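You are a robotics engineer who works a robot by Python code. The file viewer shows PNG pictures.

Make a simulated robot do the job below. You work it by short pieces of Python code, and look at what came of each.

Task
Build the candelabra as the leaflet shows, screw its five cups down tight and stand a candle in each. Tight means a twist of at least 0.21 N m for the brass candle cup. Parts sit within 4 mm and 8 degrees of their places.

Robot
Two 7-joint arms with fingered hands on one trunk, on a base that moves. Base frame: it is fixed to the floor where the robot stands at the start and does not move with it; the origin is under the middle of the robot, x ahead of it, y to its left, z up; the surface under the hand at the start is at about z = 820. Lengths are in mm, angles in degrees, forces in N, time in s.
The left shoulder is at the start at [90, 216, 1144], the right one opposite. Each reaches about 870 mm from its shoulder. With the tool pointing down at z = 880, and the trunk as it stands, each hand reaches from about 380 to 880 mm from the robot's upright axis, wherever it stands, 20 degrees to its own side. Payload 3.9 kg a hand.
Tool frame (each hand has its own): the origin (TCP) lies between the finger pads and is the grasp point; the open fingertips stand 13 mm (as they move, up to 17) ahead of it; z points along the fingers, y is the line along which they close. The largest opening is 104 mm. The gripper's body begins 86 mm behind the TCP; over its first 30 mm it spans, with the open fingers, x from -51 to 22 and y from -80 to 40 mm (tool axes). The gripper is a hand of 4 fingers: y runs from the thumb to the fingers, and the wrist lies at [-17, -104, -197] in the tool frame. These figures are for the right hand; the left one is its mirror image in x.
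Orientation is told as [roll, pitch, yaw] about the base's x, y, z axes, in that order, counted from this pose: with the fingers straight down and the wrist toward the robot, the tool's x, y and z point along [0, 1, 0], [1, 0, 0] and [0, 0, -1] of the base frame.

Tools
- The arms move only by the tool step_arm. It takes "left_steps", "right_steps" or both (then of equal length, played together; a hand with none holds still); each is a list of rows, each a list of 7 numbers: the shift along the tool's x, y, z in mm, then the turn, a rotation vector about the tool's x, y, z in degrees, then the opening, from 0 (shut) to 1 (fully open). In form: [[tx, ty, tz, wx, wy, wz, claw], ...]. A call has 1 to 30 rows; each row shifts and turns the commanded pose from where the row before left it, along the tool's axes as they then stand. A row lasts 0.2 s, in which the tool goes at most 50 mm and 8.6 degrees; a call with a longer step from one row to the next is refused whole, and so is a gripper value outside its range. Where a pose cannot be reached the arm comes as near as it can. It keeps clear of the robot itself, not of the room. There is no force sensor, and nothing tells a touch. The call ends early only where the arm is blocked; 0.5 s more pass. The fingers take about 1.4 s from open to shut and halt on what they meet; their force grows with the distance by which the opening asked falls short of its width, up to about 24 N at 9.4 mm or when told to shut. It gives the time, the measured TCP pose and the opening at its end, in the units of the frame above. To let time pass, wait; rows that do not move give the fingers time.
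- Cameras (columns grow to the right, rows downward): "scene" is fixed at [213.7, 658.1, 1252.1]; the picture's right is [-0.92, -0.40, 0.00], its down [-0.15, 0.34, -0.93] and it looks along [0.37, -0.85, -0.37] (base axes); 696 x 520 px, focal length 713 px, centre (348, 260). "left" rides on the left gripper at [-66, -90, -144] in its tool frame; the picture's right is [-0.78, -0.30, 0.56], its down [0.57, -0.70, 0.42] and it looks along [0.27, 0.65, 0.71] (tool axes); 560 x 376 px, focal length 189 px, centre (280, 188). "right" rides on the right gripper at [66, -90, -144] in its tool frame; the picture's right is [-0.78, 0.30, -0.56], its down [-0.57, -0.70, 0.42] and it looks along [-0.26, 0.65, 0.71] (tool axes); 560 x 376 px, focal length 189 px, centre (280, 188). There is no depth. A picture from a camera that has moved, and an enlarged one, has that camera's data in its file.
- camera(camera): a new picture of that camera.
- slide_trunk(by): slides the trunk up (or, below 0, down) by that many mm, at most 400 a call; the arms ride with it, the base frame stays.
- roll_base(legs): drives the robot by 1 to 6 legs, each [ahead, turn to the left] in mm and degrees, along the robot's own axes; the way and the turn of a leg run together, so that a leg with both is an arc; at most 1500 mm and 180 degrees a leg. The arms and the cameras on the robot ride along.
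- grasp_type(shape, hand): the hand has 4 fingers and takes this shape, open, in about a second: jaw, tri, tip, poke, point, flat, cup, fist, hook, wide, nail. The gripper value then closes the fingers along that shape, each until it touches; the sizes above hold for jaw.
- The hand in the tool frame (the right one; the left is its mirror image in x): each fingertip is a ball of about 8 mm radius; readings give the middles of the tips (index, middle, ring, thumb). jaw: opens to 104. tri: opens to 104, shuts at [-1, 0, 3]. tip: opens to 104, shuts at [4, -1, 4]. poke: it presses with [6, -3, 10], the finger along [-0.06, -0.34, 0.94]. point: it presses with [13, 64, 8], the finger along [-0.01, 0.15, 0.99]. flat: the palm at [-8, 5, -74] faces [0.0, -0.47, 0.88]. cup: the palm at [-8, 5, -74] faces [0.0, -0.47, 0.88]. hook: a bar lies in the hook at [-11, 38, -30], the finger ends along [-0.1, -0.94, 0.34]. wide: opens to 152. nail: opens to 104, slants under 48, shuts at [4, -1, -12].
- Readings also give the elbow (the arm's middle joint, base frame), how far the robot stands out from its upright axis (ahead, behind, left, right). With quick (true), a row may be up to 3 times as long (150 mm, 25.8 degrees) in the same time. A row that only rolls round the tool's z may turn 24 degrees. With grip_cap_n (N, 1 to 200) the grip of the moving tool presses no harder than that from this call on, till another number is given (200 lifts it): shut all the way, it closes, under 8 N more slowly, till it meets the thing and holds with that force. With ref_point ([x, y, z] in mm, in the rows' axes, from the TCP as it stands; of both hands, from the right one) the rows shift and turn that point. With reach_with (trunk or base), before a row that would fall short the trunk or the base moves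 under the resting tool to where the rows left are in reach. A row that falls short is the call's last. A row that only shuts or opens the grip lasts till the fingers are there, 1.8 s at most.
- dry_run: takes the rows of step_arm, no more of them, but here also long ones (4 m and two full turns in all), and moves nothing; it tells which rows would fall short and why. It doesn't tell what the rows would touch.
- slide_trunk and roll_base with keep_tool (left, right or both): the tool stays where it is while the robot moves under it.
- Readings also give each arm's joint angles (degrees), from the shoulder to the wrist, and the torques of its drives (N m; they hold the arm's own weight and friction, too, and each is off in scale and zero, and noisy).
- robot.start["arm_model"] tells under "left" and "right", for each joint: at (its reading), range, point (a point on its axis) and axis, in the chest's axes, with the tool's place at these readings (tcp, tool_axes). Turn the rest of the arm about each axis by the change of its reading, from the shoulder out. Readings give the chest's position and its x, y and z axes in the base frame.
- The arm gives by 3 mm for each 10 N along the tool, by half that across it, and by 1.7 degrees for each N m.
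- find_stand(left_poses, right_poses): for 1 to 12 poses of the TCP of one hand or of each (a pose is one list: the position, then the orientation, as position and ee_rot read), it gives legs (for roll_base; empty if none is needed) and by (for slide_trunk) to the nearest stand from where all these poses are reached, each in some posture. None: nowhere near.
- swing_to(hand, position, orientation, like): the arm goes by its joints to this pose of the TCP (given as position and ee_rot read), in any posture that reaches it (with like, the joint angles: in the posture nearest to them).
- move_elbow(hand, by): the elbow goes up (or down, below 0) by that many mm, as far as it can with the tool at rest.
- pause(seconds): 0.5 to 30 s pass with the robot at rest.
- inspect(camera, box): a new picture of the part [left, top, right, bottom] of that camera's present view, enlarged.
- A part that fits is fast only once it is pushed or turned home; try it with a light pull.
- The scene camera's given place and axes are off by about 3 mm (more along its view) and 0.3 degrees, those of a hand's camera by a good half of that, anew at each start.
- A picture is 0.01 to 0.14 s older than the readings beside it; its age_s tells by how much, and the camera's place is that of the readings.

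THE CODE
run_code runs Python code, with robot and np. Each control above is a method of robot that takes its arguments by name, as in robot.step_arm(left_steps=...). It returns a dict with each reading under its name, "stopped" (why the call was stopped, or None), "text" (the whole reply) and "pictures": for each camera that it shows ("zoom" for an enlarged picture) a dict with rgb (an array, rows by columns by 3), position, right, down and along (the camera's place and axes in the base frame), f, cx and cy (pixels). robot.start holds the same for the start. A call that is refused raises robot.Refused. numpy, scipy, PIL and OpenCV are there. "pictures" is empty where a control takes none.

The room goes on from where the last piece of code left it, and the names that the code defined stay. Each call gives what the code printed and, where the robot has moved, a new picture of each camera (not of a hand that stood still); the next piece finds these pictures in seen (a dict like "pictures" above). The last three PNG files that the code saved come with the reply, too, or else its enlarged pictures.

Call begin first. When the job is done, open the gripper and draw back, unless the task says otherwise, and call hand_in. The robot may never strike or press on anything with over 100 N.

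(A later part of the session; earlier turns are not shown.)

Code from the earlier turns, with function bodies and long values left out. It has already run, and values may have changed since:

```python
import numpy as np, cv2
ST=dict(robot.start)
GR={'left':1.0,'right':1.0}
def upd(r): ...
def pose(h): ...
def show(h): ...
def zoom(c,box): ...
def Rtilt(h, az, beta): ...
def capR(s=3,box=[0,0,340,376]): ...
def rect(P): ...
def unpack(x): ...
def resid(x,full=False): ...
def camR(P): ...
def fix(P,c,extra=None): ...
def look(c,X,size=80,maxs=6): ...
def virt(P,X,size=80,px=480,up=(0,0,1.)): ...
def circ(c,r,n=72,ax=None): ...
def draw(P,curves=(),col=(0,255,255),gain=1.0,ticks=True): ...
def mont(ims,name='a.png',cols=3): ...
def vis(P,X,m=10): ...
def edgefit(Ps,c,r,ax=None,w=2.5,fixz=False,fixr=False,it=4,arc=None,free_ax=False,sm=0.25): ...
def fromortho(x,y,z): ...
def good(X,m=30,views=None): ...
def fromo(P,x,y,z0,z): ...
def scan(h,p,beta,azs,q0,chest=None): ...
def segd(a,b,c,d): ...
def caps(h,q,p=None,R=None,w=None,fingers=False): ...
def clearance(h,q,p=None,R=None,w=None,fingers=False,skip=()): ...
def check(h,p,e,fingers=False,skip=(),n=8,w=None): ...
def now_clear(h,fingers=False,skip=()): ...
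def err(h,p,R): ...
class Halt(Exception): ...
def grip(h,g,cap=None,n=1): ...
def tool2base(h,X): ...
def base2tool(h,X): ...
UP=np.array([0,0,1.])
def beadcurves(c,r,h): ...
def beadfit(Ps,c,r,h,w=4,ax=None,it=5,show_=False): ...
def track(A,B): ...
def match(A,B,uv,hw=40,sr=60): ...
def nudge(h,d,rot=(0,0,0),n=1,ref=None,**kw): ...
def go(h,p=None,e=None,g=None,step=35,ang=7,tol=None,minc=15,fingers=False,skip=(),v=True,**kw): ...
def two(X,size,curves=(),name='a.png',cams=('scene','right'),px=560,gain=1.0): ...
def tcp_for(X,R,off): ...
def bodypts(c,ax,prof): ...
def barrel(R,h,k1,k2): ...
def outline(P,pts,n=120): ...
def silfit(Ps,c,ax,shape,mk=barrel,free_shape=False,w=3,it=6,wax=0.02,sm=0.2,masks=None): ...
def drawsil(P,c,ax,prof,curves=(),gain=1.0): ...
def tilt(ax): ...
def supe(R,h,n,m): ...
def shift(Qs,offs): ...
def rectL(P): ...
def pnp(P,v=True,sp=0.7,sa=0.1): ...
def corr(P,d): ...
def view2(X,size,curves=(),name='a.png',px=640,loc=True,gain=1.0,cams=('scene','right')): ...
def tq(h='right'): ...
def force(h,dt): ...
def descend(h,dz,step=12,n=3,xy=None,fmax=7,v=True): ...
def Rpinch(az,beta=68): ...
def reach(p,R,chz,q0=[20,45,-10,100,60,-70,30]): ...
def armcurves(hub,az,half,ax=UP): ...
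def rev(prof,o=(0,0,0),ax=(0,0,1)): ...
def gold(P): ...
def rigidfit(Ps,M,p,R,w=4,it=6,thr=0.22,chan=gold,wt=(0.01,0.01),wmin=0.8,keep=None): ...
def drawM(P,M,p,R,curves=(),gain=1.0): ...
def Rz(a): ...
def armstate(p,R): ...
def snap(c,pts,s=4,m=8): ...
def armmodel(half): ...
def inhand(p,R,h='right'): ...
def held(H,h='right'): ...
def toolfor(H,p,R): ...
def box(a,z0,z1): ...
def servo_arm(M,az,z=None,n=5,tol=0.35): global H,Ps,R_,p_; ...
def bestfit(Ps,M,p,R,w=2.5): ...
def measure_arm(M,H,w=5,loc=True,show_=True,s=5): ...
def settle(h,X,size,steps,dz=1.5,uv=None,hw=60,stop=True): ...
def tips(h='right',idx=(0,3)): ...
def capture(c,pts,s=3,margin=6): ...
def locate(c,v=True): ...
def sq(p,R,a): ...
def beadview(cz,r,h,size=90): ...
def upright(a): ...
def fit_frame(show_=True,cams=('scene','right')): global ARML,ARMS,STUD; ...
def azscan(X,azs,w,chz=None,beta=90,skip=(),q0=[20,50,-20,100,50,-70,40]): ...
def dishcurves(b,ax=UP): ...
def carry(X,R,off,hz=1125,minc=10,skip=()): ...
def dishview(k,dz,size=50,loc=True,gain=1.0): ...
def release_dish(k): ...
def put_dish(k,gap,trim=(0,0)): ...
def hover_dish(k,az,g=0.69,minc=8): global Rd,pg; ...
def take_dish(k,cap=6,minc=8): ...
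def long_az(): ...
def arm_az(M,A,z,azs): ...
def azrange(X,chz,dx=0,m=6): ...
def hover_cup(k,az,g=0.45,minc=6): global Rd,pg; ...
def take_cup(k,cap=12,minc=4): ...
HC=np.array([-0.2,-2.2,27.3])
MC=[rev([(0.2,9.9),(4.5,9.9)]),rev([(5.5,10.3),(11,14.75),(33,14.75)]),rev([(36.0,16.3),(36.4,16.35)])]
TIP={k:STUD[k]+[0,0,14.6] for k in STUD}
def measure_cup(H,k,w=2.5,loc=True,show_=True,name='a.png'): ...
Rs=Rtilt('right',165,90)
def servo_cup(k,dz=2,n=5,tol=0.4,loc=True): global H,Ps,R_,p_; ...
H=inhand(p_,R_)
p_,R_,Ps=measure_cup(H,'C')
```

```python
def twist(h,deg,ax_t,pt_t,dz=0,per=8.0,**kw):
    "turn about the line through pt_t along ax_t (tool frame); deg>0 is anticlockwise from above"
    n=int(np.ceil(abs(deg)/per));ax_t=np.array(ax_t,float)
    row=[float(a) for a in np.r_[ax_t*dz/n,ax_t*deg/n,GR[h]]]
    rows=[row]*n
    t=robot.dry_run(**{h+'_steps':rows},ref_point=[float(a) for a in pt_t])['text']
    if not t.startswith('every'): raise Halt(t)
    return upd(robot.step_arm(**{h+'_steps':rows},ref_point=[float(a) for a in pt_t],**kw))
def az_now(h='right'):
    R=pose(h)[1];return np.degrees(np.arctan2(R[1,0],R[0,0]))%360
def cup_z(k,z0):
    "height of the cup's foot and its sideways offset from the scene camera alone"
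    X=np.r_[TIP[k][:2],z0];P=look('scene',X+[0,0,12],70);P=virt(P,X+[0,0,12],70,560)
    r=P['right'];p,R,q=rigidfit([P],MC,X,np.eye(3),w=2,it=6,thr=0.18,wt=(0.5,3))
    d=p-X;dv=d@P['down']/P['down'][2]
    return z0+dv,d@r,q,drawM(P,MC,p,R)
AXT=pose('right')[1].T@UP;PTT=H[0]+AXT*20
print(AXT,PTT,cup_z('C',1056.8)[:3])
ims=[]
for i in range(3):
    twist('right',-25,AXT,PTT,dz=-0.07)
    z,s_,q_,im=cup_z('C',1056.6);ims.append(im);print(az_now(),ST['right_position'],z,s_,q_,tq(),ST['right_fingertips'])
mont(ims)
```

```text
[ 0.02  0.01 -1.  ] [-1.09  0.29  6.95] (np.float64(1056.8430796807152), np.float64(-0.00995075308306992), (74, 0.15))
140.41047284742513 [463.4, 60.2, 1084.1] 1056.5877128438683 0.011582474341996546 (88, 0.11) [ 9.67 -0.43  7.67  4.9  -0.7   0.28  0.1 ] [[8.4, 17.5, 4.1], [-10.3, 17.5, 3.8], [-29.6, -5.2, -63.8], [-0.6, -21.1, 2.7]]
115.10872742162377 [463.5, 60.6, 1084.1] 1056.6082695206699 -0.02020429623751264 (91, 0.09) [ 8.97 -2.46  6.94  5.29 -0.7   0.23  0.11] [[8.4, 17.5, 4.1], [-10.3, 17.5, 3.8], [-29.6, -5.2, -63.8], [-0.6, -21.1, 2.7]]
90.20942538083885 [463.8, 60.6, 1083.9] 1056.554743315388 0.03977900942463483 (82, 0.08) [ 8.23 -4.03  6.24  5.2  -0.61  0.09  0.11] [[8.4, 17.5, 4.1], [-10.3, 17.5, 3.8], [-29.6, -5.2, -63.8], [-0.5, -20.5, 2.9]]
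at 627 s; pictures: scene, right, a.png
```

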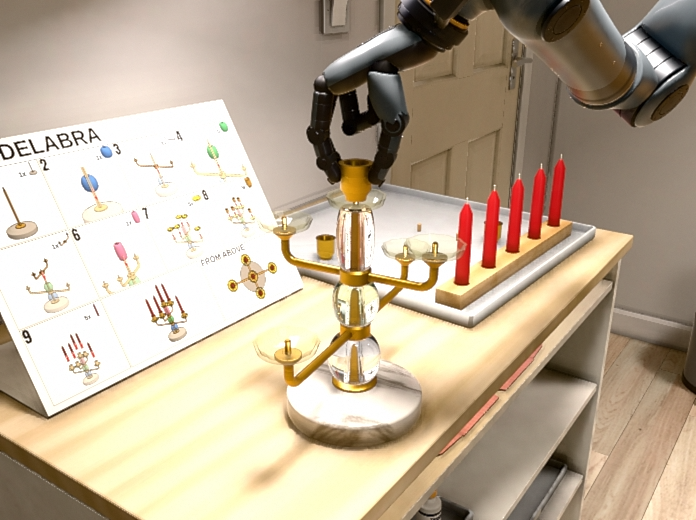

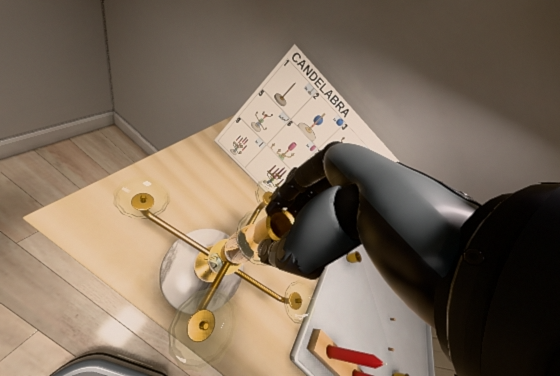

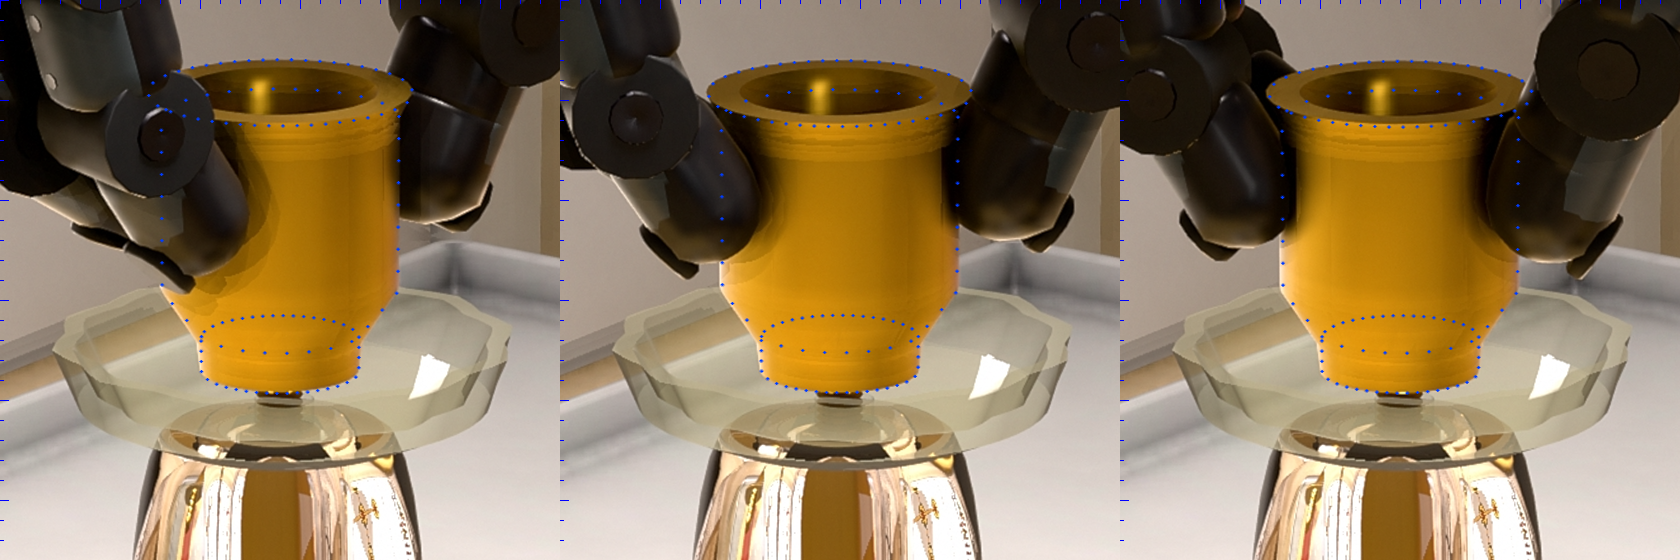

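```python
import inspect as _i, os
print(os.listdir('.'))
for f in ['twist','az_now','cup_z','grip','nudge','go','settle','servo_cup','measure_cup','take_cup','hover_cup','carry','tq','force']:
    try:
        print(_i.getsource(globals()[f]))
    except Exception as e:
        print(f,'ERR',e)
print({k:ST[k] for k in ST if k not in ('pictures','text')})
```

```text
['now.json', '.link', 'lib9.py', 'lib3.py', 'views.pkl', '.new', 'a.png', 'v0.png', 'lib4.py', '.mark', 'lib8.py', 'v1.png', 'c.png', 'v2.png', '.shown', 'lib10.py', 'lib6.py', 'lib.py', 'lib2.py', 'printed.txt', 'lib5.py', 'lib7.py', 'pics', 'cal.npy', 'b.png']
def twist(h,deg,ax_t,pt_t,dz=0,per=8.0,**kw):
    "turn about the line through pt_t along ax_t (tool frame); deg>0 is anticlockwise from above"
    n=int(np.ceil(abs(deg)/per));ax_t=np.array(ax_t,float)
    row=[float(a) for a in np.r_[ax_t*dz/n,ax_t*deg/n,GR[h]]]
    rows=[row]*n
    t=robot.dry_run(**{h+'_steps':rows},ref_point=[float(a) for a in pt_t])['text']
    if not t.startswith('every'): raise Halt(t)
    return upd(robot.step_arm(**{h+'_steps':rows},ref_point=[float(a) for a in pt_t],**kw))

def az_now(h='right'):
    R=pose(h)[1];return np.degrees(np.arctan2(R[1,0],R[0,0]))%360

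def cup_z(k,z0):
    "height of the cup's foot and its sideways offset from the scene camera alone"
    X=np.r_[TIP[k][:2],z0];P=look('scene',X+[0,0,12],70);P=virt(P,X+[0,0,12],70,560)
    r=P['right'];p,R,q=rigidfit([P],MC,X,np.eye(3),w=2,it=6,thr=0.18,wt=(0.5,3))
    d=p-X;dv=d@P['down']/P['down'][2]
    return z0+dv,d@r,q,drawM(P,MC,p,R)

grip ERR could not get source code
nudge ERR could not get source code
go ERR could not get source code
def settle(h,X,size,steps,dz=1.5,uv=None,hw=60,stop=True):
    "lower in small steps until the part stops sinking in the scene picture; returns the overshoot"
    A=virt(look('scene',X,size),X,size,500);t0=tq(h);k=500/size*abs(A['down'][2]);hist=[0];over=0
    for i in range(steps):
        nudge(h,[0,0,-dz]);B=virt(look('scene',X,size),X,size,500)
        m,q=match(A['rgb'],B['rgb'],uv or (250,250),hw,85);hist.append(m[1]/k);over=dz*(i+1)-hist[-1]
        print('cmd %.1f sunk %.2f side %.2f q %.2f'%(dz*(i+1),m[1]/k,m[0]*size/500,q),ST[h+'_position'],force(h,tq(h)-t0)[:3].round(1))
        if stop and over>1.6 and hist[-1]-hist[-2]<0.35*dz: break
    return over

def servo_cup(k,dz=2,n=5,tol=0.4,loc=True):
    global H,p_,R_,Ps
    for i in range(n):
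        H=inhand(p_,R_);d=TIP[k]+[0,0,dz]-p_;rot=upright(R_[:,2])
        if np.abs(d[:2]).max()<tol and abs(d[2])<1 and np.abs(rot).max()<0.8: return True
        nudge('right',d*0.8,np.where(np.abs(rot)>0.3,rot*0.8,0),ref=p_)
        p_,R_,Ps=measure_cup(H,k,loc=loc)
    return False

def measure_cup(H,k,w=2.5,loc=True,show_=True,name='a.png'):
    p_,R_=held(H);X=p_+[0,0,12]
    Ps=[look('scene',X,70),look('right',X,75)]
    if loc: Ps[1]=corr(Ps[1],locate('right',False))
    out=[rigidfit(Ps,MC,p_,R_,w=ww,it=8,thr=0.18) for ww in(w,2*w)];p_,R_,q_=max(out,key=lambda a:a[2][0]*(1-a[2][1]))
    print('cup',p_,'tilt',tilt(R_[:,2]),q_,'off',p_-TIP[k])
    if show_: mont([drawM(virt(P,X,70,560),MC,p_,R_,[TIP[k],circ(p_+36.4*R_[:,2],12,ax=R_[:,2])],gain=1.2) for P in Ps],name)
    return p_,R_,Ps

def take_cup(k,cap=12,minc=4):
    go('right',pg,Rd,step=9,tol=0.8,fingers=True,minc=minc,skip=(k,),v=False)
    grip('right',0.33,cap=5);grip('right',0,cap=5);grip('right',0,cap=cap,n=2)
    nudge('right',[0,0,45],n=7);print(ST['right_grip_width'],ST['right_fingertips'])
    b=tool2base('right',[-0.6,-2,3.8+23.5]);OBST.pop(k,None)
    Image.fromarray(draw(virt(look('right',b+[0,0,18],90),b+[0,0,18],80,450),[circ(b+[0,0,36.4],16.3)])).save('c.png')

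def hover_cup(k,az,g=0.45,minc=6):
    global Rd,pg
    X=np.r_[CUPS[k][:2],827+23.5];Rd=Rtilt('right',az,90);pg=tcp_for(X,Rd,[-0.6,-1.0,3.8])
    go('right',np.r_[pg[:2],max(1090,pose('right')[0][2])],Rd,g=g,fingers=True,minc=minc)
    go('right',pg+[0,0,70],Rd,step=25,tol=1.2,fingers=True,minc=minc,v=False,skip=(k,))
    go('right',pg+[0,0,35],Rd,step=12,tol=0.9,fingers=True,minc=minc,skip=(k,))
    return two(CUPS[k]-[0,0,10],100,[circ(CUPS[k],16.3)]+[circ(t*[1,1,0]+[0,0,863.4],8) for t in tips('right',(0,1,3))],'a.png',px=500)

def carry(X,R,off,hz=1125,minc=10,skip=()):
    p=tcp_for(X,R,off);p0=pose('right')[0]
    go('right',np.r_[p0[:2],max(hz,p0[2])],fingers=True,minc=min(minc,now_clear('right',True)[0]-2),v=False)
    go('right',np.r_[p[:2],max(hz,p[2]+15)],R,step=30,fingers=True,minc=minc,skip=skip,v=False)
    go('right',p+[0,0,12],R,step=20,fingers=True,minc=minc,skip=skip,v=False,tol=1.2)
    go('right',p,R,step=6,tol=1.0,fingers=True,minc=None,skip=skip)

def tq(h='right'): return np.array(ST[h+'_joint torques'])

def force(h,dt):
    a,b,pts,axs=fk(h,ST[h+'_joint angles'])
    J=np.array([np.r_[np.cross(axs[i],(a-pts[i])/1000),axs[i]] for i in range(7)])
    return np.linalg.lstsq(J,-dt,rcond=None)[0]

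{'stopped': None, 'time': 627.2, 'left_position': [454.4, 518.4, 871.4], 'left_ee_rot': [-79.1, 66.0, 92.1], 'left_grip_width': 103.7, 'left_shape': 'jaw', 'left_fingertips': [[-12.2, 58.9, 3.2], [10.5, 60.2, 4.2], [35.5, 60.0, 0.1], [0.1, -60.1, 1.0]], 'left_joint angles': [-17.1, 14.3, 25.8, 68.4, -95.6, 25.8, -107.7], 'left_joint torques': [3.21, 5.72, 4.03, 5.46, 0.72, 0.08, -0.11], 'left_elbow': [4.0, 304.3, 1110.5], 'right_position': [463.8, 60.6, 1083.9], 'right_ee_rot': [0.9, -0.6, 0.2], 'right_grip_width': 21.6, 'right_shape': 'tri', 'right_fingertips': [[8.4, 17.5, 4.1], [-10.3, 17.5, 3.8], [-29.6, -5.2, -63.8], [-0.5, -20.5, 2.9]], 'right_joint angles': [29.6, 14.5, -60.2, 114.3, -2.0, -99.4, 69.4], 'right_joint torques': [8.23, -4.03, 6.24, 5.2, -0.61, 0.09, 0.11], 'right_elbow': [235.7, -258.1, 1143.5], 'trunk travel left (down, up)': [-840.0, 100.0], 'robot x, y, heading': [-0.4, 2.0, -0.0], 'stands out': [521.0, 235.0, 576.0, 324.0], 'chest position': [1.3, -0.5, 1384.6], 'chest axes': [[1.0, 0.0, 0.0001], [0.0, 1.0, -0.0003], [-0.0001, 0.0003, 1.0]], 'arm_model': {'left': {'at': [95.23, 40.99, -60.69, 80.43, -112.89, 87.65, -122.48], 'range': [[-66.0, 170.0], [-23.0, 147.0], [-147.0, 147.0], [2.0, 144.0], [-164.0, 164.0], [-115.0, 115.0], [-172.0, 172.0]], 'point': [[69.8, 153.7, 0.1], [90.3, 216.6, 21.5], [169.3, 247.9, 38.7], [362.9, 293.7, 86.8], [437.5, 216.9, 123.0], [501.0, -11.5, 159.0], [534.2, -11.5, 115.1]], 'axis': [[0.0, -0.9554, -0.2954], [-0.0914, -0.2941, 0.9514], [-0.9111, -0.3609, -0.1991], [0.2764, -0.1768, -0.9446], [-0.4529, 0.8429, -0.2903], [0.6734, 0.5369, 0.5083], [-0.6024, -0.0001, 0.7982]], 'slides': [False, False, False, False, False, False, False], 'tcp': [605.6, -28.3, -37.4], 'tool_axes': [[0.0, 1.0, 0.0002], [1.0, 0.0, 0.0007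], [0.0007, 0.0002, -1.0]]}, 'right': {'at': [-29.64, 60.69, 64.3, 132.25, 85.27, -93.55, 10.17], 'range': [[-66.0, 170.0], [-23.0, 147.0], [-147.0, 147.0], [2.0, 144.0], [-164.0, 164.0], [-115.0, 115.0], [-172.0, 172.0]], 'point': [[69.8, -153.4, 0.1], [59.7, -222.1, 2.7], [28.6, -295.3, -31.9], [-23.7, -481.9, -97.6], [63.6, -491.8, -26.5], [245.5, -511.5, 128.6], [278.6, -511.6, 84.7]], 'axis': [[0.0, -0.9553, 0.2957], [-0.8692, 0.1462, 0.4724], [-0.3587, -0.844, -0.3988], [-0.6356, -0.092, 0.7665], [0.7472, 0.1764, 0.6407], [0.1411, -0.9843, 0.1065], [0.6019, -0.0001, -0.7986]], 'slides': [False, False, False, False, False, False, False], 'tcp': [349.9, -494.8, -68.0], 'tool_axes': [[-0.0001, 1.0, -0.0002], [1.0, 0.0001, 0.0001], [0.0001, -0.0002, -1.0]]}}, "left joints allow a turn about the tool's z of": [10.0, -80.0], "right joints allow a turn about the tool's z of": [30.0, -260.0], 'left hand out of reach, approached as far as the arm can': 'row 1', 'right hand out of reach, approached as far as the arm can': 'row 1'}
at 627 s; pictures: none, as the robot has not moved
```

```python
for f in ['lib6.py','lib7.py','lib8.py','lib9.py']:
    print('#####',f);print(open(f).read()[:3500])
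a=robot.camera(camera='scene')['pictures']['scene'];b=robot.camera(camera='right')['pictures']['right']
mont([a['rgb'],b['rgb']],'a.png')
```

```text
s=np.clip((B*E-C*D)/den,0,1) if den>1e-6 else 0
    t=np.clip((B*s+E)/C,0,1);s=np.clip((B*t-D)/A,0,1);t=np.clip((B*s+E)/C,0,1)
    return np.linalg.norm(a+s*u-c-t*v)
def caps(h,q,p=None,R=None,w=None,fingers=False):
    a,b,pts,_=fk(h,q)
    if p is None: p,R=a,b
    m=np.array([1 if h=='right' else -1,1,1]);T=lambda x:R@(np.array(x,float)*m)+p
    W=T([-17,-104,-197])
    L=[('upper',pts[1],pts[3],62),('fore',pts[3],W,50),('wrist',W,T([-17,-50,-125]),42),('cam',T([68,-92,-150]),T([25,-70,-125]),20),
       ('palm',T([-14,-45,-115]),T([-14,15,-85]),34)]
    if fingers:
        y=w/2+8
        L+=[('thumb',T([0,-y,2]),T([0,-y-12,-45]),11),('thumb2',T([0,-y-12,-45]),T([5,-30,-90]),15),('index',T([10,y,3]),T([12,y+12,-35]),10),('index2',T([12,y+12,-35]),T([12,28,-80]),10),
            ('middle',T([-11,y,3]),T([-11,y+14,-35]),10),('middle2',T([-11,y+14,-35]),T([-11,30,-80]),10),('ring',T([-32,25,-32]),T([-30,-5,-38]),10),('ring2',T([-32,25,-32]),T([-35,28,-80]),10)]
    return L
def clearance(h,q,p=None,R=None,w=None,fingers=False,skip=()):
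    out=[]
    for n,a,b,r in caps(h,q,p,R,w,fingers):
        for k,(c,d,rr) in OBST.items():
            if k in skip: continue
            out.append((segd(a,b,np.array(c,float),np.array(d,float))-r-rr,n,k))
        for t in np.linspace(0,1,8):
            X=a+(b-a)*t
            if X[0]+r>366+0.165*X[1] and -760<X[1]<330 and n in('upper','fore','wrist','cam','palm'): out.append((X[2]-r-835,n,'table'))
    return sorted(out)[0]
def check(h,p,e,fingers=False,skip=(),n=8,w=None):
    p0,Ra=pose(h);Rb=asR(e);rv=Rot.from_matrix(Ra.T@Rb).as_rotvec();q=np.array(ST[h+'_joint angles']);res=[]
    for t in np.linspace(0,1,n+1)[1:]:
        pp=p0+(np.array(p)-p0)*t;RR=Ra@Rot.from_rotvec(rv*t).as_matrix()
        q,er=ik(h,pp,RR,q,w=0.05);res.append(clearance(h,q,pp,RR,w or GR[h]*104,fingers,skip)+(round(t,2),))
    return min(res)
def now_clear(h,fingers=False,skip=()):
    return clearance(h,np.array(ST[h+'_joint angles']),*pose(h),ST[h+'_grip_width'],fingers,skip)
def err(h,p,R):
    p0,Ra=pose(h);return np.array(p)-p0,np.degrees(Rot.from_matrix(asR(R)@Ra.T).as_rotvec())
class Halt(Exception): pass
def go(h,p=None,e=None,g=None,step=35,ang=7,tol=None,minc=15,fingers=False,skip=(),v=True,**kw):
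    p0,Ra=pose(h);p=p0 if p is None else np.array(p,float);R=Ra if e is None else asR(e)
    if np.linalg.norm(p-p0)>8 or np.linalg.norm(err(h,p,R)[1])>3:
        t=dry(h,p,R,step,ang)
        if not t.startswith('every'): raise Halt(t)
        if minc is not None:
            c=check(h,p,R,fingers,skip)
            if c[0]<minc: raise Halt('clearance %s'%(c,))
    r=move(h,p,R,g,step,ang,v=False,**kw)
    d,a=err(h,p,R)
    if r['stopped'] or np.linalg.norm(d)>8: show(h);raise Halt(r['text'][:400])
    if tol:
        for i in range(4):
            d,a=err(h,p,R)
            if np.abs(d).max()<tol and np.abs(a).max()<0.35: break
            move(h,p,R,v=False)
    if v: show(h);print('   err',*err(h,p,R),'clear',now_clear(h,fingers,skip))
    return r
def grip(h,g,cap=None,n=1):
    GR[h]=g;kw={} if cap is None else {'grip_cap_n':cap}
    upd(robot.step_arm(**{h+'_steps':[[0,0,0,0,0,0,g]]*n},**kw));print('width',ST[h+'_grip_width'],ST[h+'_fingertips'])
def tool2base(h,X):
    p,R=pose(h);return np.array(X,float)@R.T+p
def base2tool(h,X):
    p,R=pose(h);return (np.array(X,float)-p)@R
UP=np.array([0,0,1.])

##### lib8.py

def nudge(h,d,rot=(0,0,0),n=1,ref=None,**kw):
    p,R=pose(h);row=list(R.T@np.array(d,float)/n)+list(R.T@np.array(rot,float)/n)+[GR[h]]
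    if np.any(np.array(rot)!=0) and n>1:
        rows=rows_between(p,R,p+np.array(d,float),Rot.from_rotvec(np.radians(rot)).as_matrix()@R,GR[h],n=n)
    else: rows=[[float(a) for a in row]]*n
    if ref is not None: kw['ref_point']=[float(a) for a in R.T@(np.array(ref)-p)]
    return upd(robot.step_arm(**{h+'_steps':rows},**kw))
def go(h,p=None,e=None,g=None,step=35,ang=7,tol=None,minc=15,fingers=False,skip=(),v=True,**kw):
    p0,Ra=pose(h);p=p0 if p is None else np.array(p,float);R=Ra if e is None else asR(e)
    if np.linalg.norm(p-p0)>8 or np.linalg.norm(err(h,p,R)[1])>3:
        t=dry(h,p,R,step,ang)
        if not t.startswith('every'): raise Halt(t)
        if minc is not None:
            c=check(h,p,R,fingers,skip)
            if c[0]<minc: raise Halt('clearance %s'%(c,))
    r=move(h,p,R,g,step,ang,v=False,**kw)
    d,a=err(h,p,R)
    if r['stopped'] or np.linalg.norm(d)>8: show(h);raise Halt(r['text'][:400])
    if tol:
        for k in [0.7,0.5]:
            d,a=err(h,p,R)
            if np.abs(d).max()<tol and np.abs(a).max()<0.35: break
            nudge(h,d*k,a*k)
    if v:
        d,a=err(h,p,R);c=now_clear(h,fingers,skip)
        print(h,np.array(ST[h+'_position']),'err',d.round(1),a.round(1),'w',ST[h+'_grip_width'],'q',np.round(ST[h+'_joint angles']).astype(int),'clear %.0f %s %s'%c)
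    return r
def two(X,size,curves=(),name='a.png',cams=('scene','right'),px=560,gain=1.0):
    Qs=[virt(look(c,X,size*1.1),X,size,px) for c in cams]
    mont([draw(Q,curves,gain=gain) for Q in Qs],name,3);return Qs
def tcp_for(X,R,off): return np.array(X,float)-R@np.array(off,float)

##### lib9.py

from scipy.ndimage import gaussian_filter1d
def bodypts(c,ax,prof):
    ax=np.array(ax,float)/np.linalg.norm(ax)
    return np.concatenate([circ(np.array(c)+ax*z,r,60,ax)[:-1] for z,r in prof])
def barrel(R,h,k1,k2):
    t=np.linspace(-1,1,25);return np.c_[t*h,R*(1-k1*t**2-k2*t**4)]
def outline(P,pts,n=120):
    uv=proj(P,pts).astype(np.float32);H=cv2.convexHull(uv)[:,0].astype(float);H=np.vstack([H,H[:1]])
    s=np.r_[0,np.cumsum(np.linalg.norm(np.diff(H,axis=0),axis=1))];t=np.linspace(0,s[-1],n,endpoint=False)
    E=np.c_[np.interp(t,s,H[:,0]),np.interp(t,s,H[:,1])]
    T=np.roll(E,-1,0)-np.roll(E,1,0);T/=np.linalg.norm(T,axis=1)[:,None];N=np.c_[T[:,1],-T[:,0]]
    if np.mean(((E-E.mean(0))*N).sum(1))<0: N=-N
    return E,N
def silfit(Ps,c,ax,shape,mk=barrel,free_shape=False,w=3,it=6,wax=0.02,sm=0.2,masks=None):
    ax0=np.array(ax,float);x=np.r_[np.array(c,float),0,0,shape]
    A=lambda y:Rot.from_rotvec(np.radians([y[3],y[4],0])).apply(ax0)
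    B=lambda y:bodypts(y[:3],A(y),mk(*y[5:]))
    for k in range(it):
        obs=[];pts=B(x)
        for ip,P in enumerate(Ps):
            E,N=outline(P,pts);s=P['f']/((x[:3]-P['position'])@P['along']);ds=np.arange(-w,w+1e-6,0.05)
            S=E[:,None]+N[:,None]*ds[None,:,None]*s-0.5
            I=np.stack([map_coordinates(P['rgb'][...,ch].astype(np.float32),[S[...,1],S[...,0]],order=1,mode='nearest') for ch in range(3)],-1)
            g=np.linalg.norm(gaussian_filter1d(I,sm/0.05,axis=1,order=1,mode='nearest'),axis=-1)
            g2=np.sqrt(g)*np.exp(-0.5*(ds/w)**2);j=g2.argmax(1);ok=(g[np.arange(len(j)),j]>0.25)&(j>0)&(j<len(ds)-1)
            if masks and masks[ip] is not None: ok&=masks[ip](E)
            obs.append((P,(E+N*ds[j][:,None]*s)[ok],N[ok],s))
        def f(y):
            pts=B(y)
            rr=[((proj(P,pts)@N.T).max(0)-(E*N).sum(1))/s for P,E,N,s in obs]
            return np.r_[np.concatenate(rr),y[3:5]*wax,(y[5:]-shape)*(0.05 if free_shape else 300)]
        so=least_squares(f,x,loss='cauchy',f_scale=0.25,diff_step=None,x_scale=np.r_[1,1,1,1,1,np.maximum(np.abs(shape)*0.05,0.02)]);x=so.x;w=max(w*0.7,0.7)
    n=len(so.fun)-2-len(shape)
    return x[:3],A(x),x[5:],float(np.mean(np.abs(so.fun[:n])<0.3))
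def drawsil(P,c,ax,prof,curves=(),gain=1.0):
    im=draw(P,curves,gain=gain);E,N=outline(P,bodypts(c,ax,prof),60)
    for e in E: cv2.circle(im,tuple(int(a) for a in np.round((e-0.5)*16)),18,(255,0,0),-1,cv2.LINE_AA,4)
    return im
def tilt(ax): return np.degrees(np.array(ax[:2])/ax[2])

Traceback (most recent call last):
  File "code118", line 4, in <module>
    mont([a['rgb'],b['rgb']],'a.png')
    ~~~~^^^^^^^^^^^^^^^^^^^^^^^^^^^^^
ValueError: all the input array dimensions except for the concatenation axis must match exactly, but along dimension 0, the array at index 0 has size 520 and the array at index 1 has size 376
at 627 s; pictures: none, as the robot has not moved
```

```python
nudge('right',[0,0,1.0]);grip('right',0.45,n=2);show('right')
z,s,q,im0=cup_z('C',1056.5);print(z,s,q)
p,R=pose('right');print('axis pt',tool2base('right',PTT),R@np.array(AXT))
twist('right',75,AXT,PTT,0,per=8);show('right');print(az_now(),tool2base('right',PTT),pose('right')[1]@np.array(AXT))
z,s,q,im1=cup_z('C',1056.5);print(z,s,q)
X=TIP['C']+[0,0,10]
mont([im0,im1,draw(virt(look('right',X,110),X,100,560))],'a.png')
```

```text
width 46.5 [[9.9, 31.3, 5.1], [-11.7, 31.2, 4.1], [-30.6, -7.4, -53.9], [0.6, -33.2, 3.3]]
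right [ 464.7   61.3 1084.5] [ 0.9 -0.5  0.3] w 46.5 q [ 29.8  14.4 -60.1 114.1  -1.8 -99.4  69.2] elb [ 235.1 -255.4 1144.7] t 629.1
1056.545329423382 -0.013836958640026894 (106, 0.09)
axis pt [ 465.05   60.33 1077.54] [-0. -0.  1.]
right [ 464.9   60.2 1083.7] [ 1.2 -0.4 75.5] w 46.5 q [ 40.   34.9 -52.9 116.6  57.2 -66.7  -1.9] elb [ 278.1 -343.6 1213.8] t 631.6
165.50837873744217 [ 465.89   60.29 1076.73] [ 0. -0.  1.]
1056.526869595478 -0.06806861677376155 (87, 0.06)
at 632 s; pictures: scene, right, a.png
```

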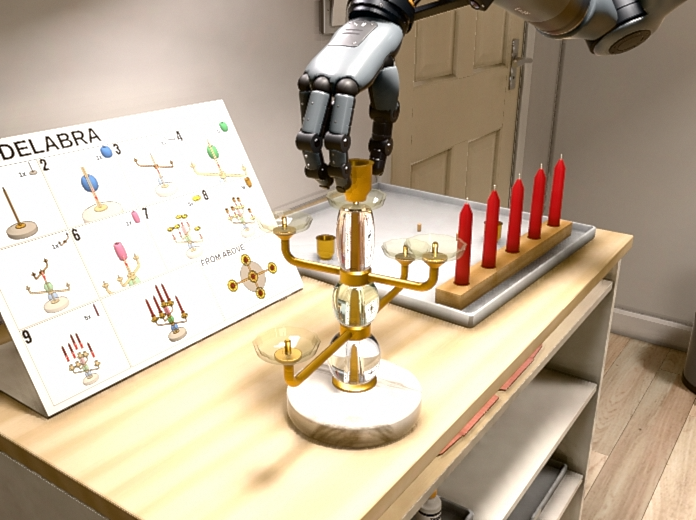

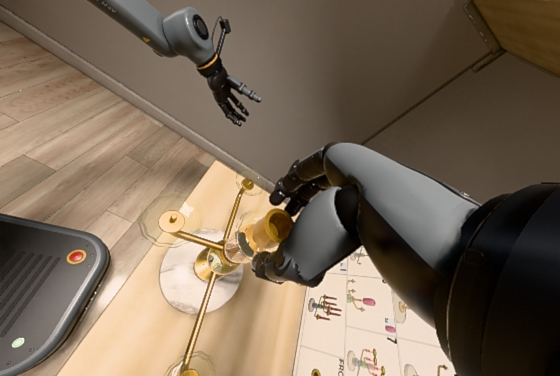

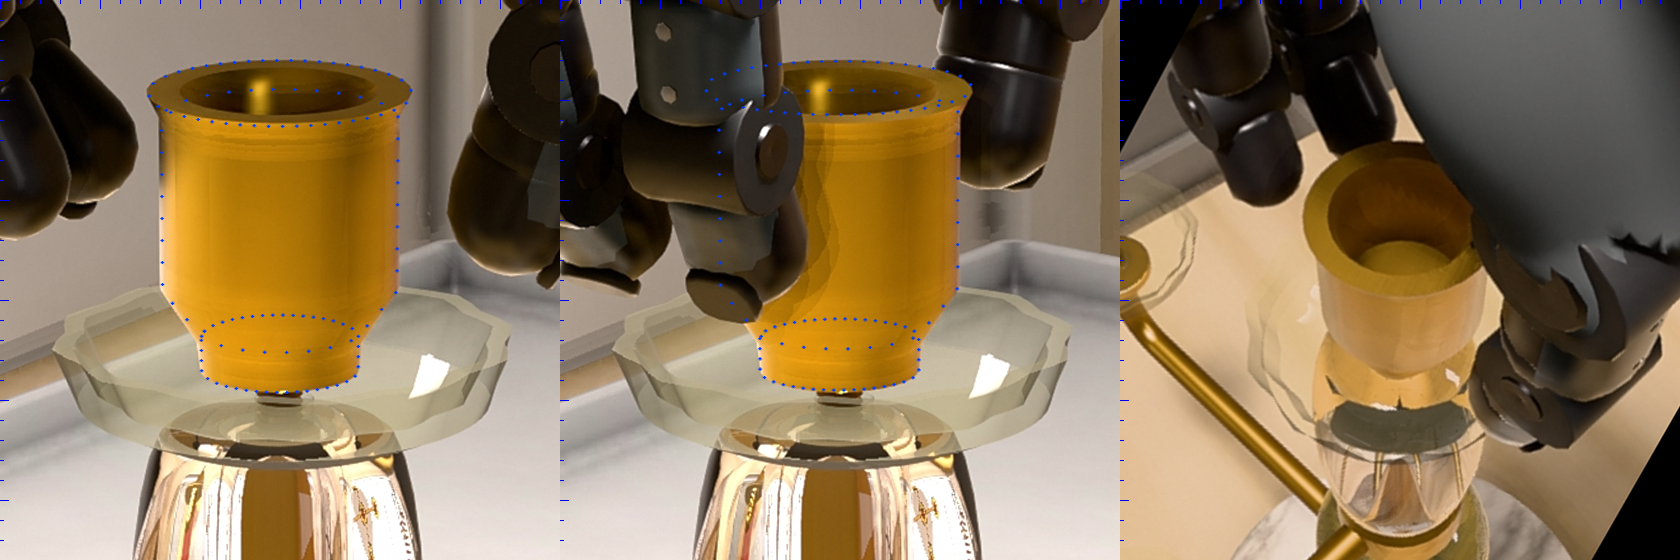

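```python
twist('right',70,AXT,PTT,0,per=8);show('right');print(az_now(),tool2base('right',PTT),now_clear('right',True))
t0=tq();grip('right',0,cap=12,n=2);print(force('right',tq()-t0).round(2))
z,s,q,im0=cup_z('C',1056.5);print(z,s,q)
ims=[im0]
for i in range(3):
    twist('right',-48,AXT,PTT,-0.17,per=8);print(az_now().round(1),tool2base('right',PTT),ST['right_grip_width'],tq())
z,s,q,im1=cup_z('C',1056.0);print(z,s,q)
mont([im0,im1],'a.png')
```

```text
right [ 465.2   59.8 1083.2] [  0.7  -0.6 145.5] w 46.5 q [ 58.7  22.5 -53.4  86.   98.  -93.6 -76.5] elb [ 344.9 -261.2 1270.5] t 633.9
235.50733061357366 [ 465.47   60.83 1076.24] (np.float64(0.8066050074175237), 'thumb', 'dishC')
width 22.1 [[8.2, 17.6, 3.9], [-11.6, 17.2, 3.3], [-29.7, -7.6, -57.4], [0.4, -21.0, 2.0]]
[ 0.34  3.96 -1.6  -0.59  0.53  0.46]
1056.6168899535178 0.038075325248756536 (70, 0.16)
187.1 [ 463.94   60.83 1075.24] 21.1 [13.31  2.94 11.39  4.52 -0.38  0.2   0.07]
138.9 [ 465.44   60.35 1076.43] 20.6 [11.82  0.34 10.25  6.01 -1.12  0.5   0.03]
91.2 [ 465.17   60.19 1076.63] 20.7 [10.07 -3.54  8.05  6.4  -1.35 -0.01  0.12]
1056.1543816238213 0.016838629564069025 (83, 0.1)
at 640 s; pictures: scene, right, a.png
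```

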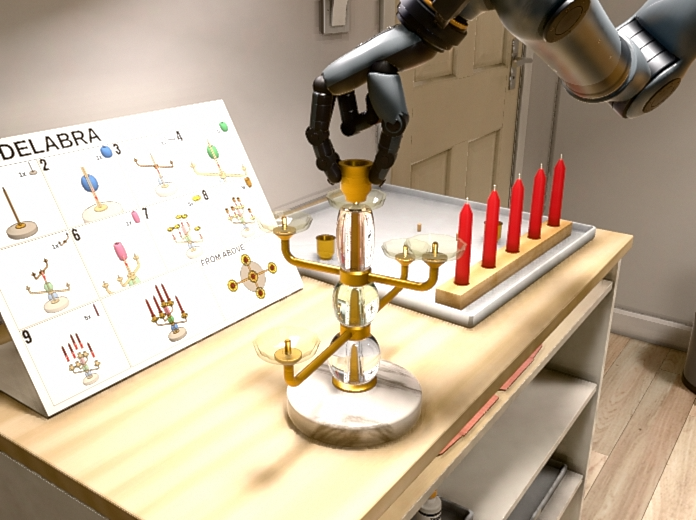

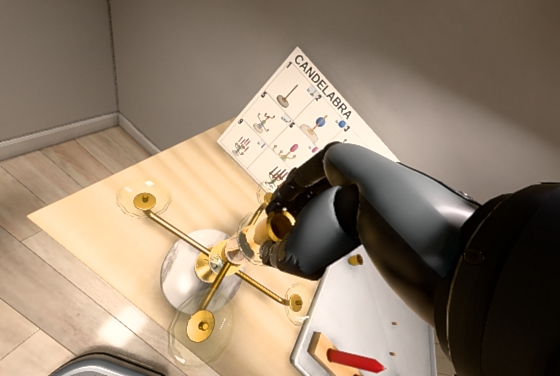

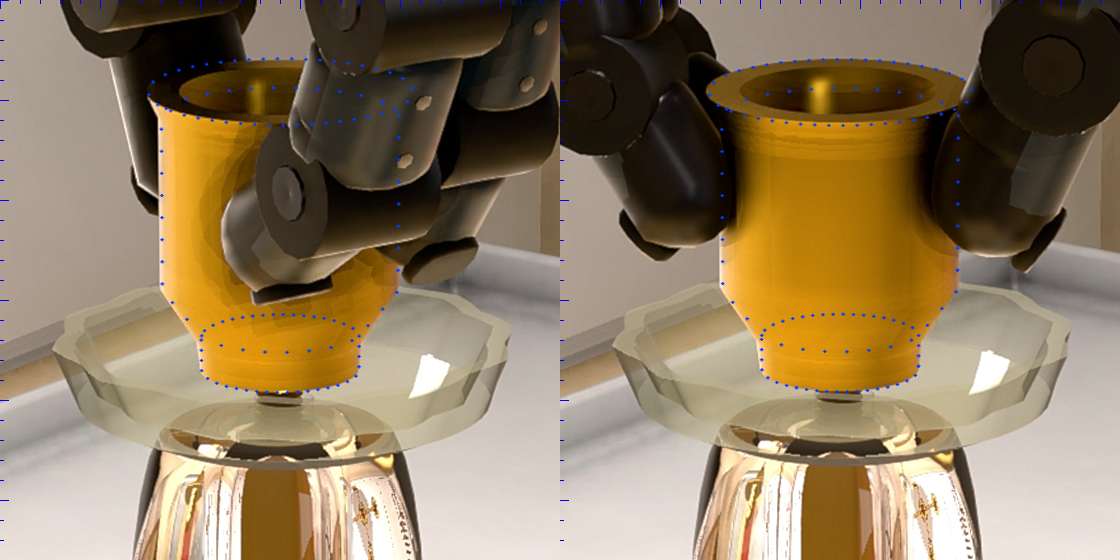

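```python
open('lib11.py','w').write('''
def watch_ref(keys):
    global WREF
    WREF={k:virt(look('scene',STUD[k]+[0,0,-8],50),STUD[k]+[0,0,-8],50,300) for k in keys}
def watch():
    o={}
    for k,A in WREF.items():
        B=virt(look('scene',STUD[k]+[0,0,-8],50),STUD[k]+[0,0,-8],50,300)
        m,q=match(A['rgb'],B['rgb'],(150,170),50,70);o[k]=(round(float(m[0])/6,2),round(float(m[1])/6,2),round(float(q),2))
    return o
def stroke(k,a_hi,a_lo,z0,cap=12,g=0.45,parts=1,pitch=1.0):
    grip_('right',g)
    twist('right',a_hi-az_now(),AXT,PTT,0,per=8)
    grip_('right',0,cap)
    d=az_now()-a_lo;w=[ST['right_grip_width']]
    for i in range(parts):
        twist('right',-d/parts,AXT,PTT,-d/parts/360*pitch,per=8);w.append(ST['right_grip_width'])
    z,s,q,im=cup_z(k,z0)
    print('t %.0f az %.0f'%(ST['time'],az_now()),'ax',tool2base('right',PTT).round(1),'w',w,'z %.2f side %.2f'%(z,s),q,'tq',tq()[4:],watch())
    return z,im
def grip_(h,g,cap=None,n=2):
    GR[h]=g;kw={} if cap is None else {'grip_cap_n':cap}
    upd(robot.step_arm(**{h+'_steps':[[0,0,0,0,0,0,g]]*n},**kw))
''')
exec(open('lib11.py').read())
watch_ref(['L+','S-','S+']);print(watch())
z=1056.15;ims=[]
for i in range(3):
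    z,im=stroke('C',235,90,z-0.4);ims.append(im)
mont(ims,'a.png')
```

```text
{'L+': (-0.0, -0.0, 1.0), 'S-': (0.0, 0.0, 1.0), 'S+': (0.0, 0.0, 1.0)}
t 652 az 90 ax [ 465.    60.5 1075.1] w [23.8, 22.4] z 1055.82 side 0.02 (84, 0.05) tq [-1.03  0.22  0.14] {'L+': (-0.0, -0.0, 1.0), 'S-': (-0.01, -0.0, 1.0), 'S+': (-0.0, -0.0, 1.0)}
t 664 az 90 ax [ 465.5   61.  1076.9] w [22.4, 21.7] z 1055.47 side 0.04 (82, 0.05) tq [-0.97 -0.33 -0.01] {'L+': (-0.01, -0.01, 1.0), 'S-': (-0.01, -0.0, 1.0), 'S+': (-0.0, -0.0, 1.0)}
t 677 az 90 ax [ 465.2   60.8 1076.4] w [21.7, 21.1] z 1055.14 side -0.16 (86, 0.15) tq [-1.28 -0.15  0.03] {'L+': (-0.02, -0.02, 1.0), 'S-': (-0.02, -0.01, 1.0), 'S+': (-0.01, -0.01, 1.0)}
at 677 s; pictures: scene, a.png
```

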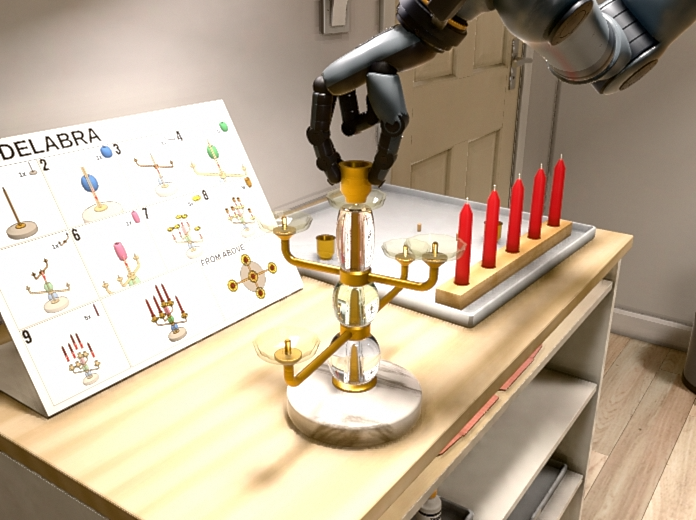

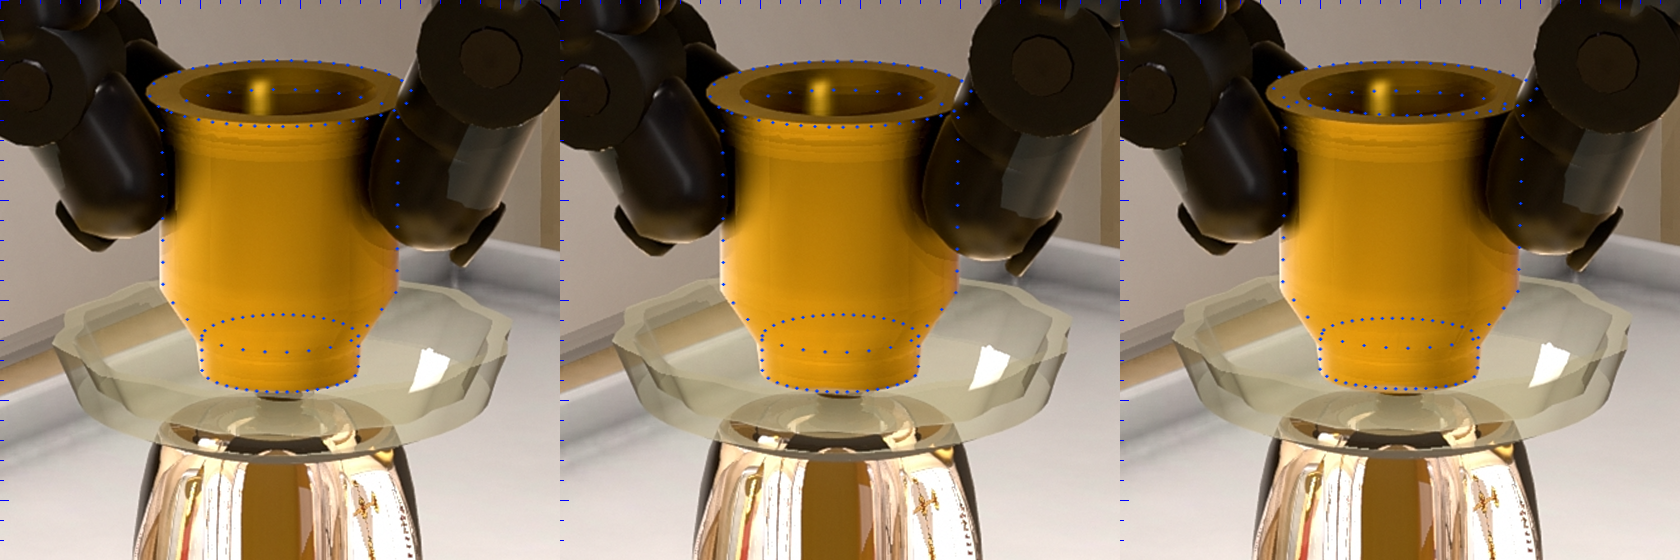

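```python
ims=[]
for i in range(3):
    z,im=stroke('C',235,90,z-0.35);ims.append(im)
mont(ims,'a.png')
```

```text
t 689 az 90 ax [ 466.3   59.4 1076.9] w [22.5, 22.1] z 1054.63 side -0.01 (80, 0.07) tq [-1.2   0.2   0.07] {'L+': (-0.03, -0.02, 1.0), 'S-': (-0.02, -0.01, 1.0), 'S+': (-0.01, -0.01, 1.0)}
t 701 az 90 ax [ 464.1   59.  1077.2] w [24.5, 24.5] z 1054.21 side -0.01 (85, 0.05) tq [-1.42  0.15  0.17] {'L+': (-0.04, -0.02, 1.0), 'S-': (-0.03, -0.01, 1.0), 'S+': (-0.01, -0.01, 1.0)}
t 714 az 90 ax [ 465.    59.6 1076.5] w [24.0, 22.1] z 1053.80 side -0.08 (82, 0.05) tq [-2.03 -0.05  0.19] {'L+': (-0.09, -0.03, 1.0), 'S-': (-0.1, -0.04, 0.99), 'S+': (-0.04, -0.01, 1.0)}
at 713 s; pictures: scene, a.png
```

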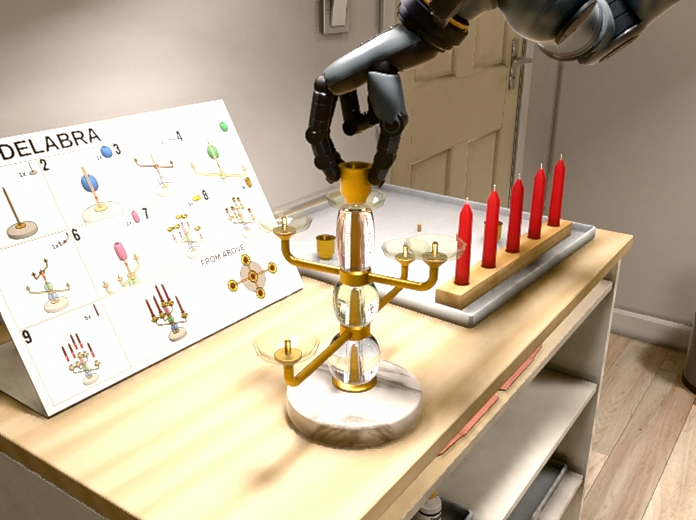

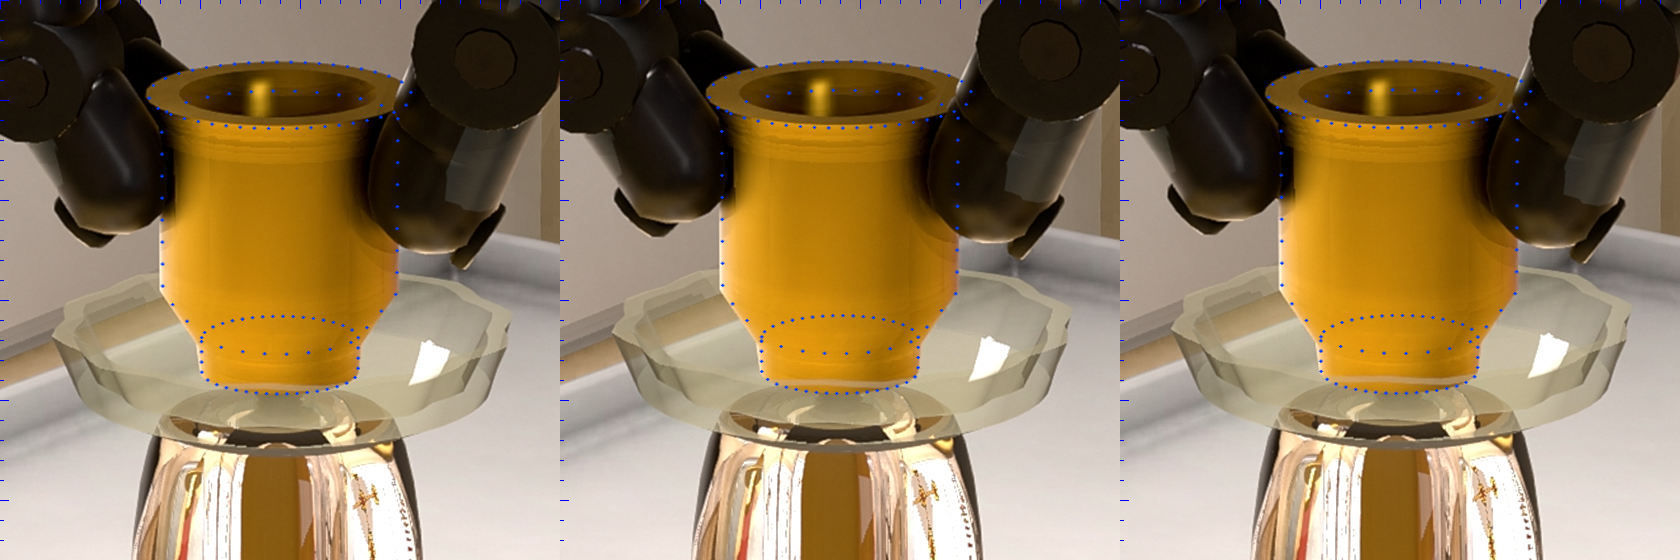

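```python
open('lib11.py','a').write('''
def ftips(): return np.array(ST['right_fingertips'])[[0,1,3]]
def creep(k,a_hi,a_lo,z0,cap=12,g=0.45,per=24,lim=0.6,regrip=True,dzp=1.0):
    if regrip:
        grip_('right',g);twist('right',a_hi-az_now(),AXT,PTT,0,per=8);grip_('right',0,cap)
    w0=watch();print('start',ftips()[:,:2].ravel(),tq()[4:],np.round(ST['right_joint angles']))
    while az_now()-a_lo>4:
        d=min(per,az_now()-a_lo);twist('right',-d,AXT,PTT,-d/360*dzp,per=6);w=watch()
        mv=max(abs(w[j][0]-w0[j][0]) for j in w)
        print('az %.0f'%az_now(),ftips()[:,:2].ravel(),tq()[4:],[w[j][:2] for j in w])
        if mv>lim: print('frame moved');break
    z,s,q,im=cup_z(k,z0);print('z %.2f side %.2f'%(z,s),q);return z,im
''')
exec(open('lib11.py').read())
show('right')
z,im=creep('C',235,90,z-0.35);mont([im],'a.png')
```

```text
right [ 464.7   60.6 1083.5] [ 1.1 -0.5 -0.3] w 22.1 q [ 45.   26.  -71.  117.6  13.1 -97.2  86.8] elb [ 296.3 -298.7 1208.1] t 713.5
start [  9.5  20.2 -11.   19.4  -0.9 -20.5] [ 0.18 -0.05  0.07] [ 69.  28. -66.  86. 110. -84. -78.]
az 211 [  7.9  19.8 -11.   19.4  -1.7 -20.6] [-0.07  0.4   0.03] [(-0.06, -0.02), (-0.01, -0.02), (-0.02, -0.01)]
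az 187 [  8.4  19.  -11.   19.4  -1.  -20. ] [-0.47 -0.04  0.06] [(-0.05, -0.02), (-0.0, -0.02), (-0.02, -0.01)]
az 163 [  8.4  19.  -11.   19.4  -1.  -20. ] [-0.86  0.86  0.11] [(-0.05, -0.02), (-0.02, -0.01), (-0.02, -0.01)]
az 139 [  7.4  18.7 -10.7  18.1  -1.  -20. ] [-1.35  0.55  0.15] [(-0.06, -0.02), (-0.04, -0.01), (-0.02, -0.01)]
az 115 [  7.4  18.7 -10.7  18.1  -0.2 -21.1] [-1.73  0.3   0.14] [(-0.07, -0.03), (-0.05, -0.01), (-0.02, -0.01)]
az 91 [  7.4  18.7 -10.4  17.5  -0.2 -21.1] [-1.73  0.31  0.22] [(-0.07, -0.03), (-0.05, -0.01), (-0.02, -0.01)]
z 1053.42 side -0.05 (85, 0.05)
at 728 s; pictures: scene, a.png
```

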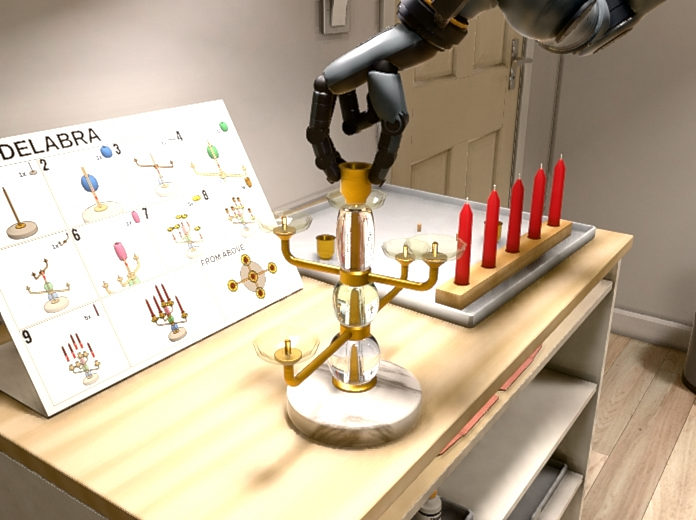

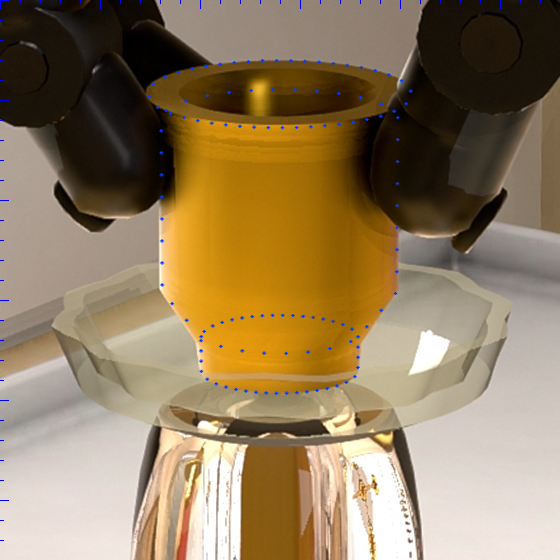

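```python
grip_('right',0.45);nudge('right',[0,0,-2.5])
z,im=creep('C',235,90,z-0.35);mont([im],'a.png')
```

```text
start [  8.6  18.  -11.4  18.1  -0.7 -20.3] [-0.02 -0.15  0.07] [ 70.  28. -68.  86. 112. -82. -79.]
az 211 [  8.6  18.  -11.4  18.1  -1.  -19.7] [-0.28  0.03  0.14] [(-0.07, -0.03), (-0.02, -0.02), (-0.02, -0.01)]
az 187 [  8.6  18.  -11.4  18.1  -1.  -19.7] [-0.77  0.37  0.07] [(-0.06, -0.02), (-0.02, -0.02), (-0.02, -0.01)]
az 163 [  8.6  18.  -10.9  16.5  -0.3 -21.3] [-1.26  0.48  0.06] [(-0.06, -0.03), (-0.03, -0.02), (-0.02, -0.01)]
az 139 [  8.6  18.  -10.9  16.5  -0.3 -21.3] [-1.16  0.59  0.06] [(-0.07, -0.03), (-0.04, -0.01), (-0.02, -0.01)]
az 115 [  8.2  17.1 -10.9  16.5  -0.7 -21. ] [-1.35  0.21  0.12] [(-0.07, -0.03), (-0.05, -0.01), (-0.02, -0.01)]
az 91 [  8.2  17.1 -10.9  16.5  -0.8 -21.6] [-1.29 -0.46  0.06] [(-0.08, -0.03), (-0.05, -0.01), (-0.02, -0.02)]
z 1053.03 side -0.02 (78, 0.05)
at 744 s; pictures: scene, right, a.png
```

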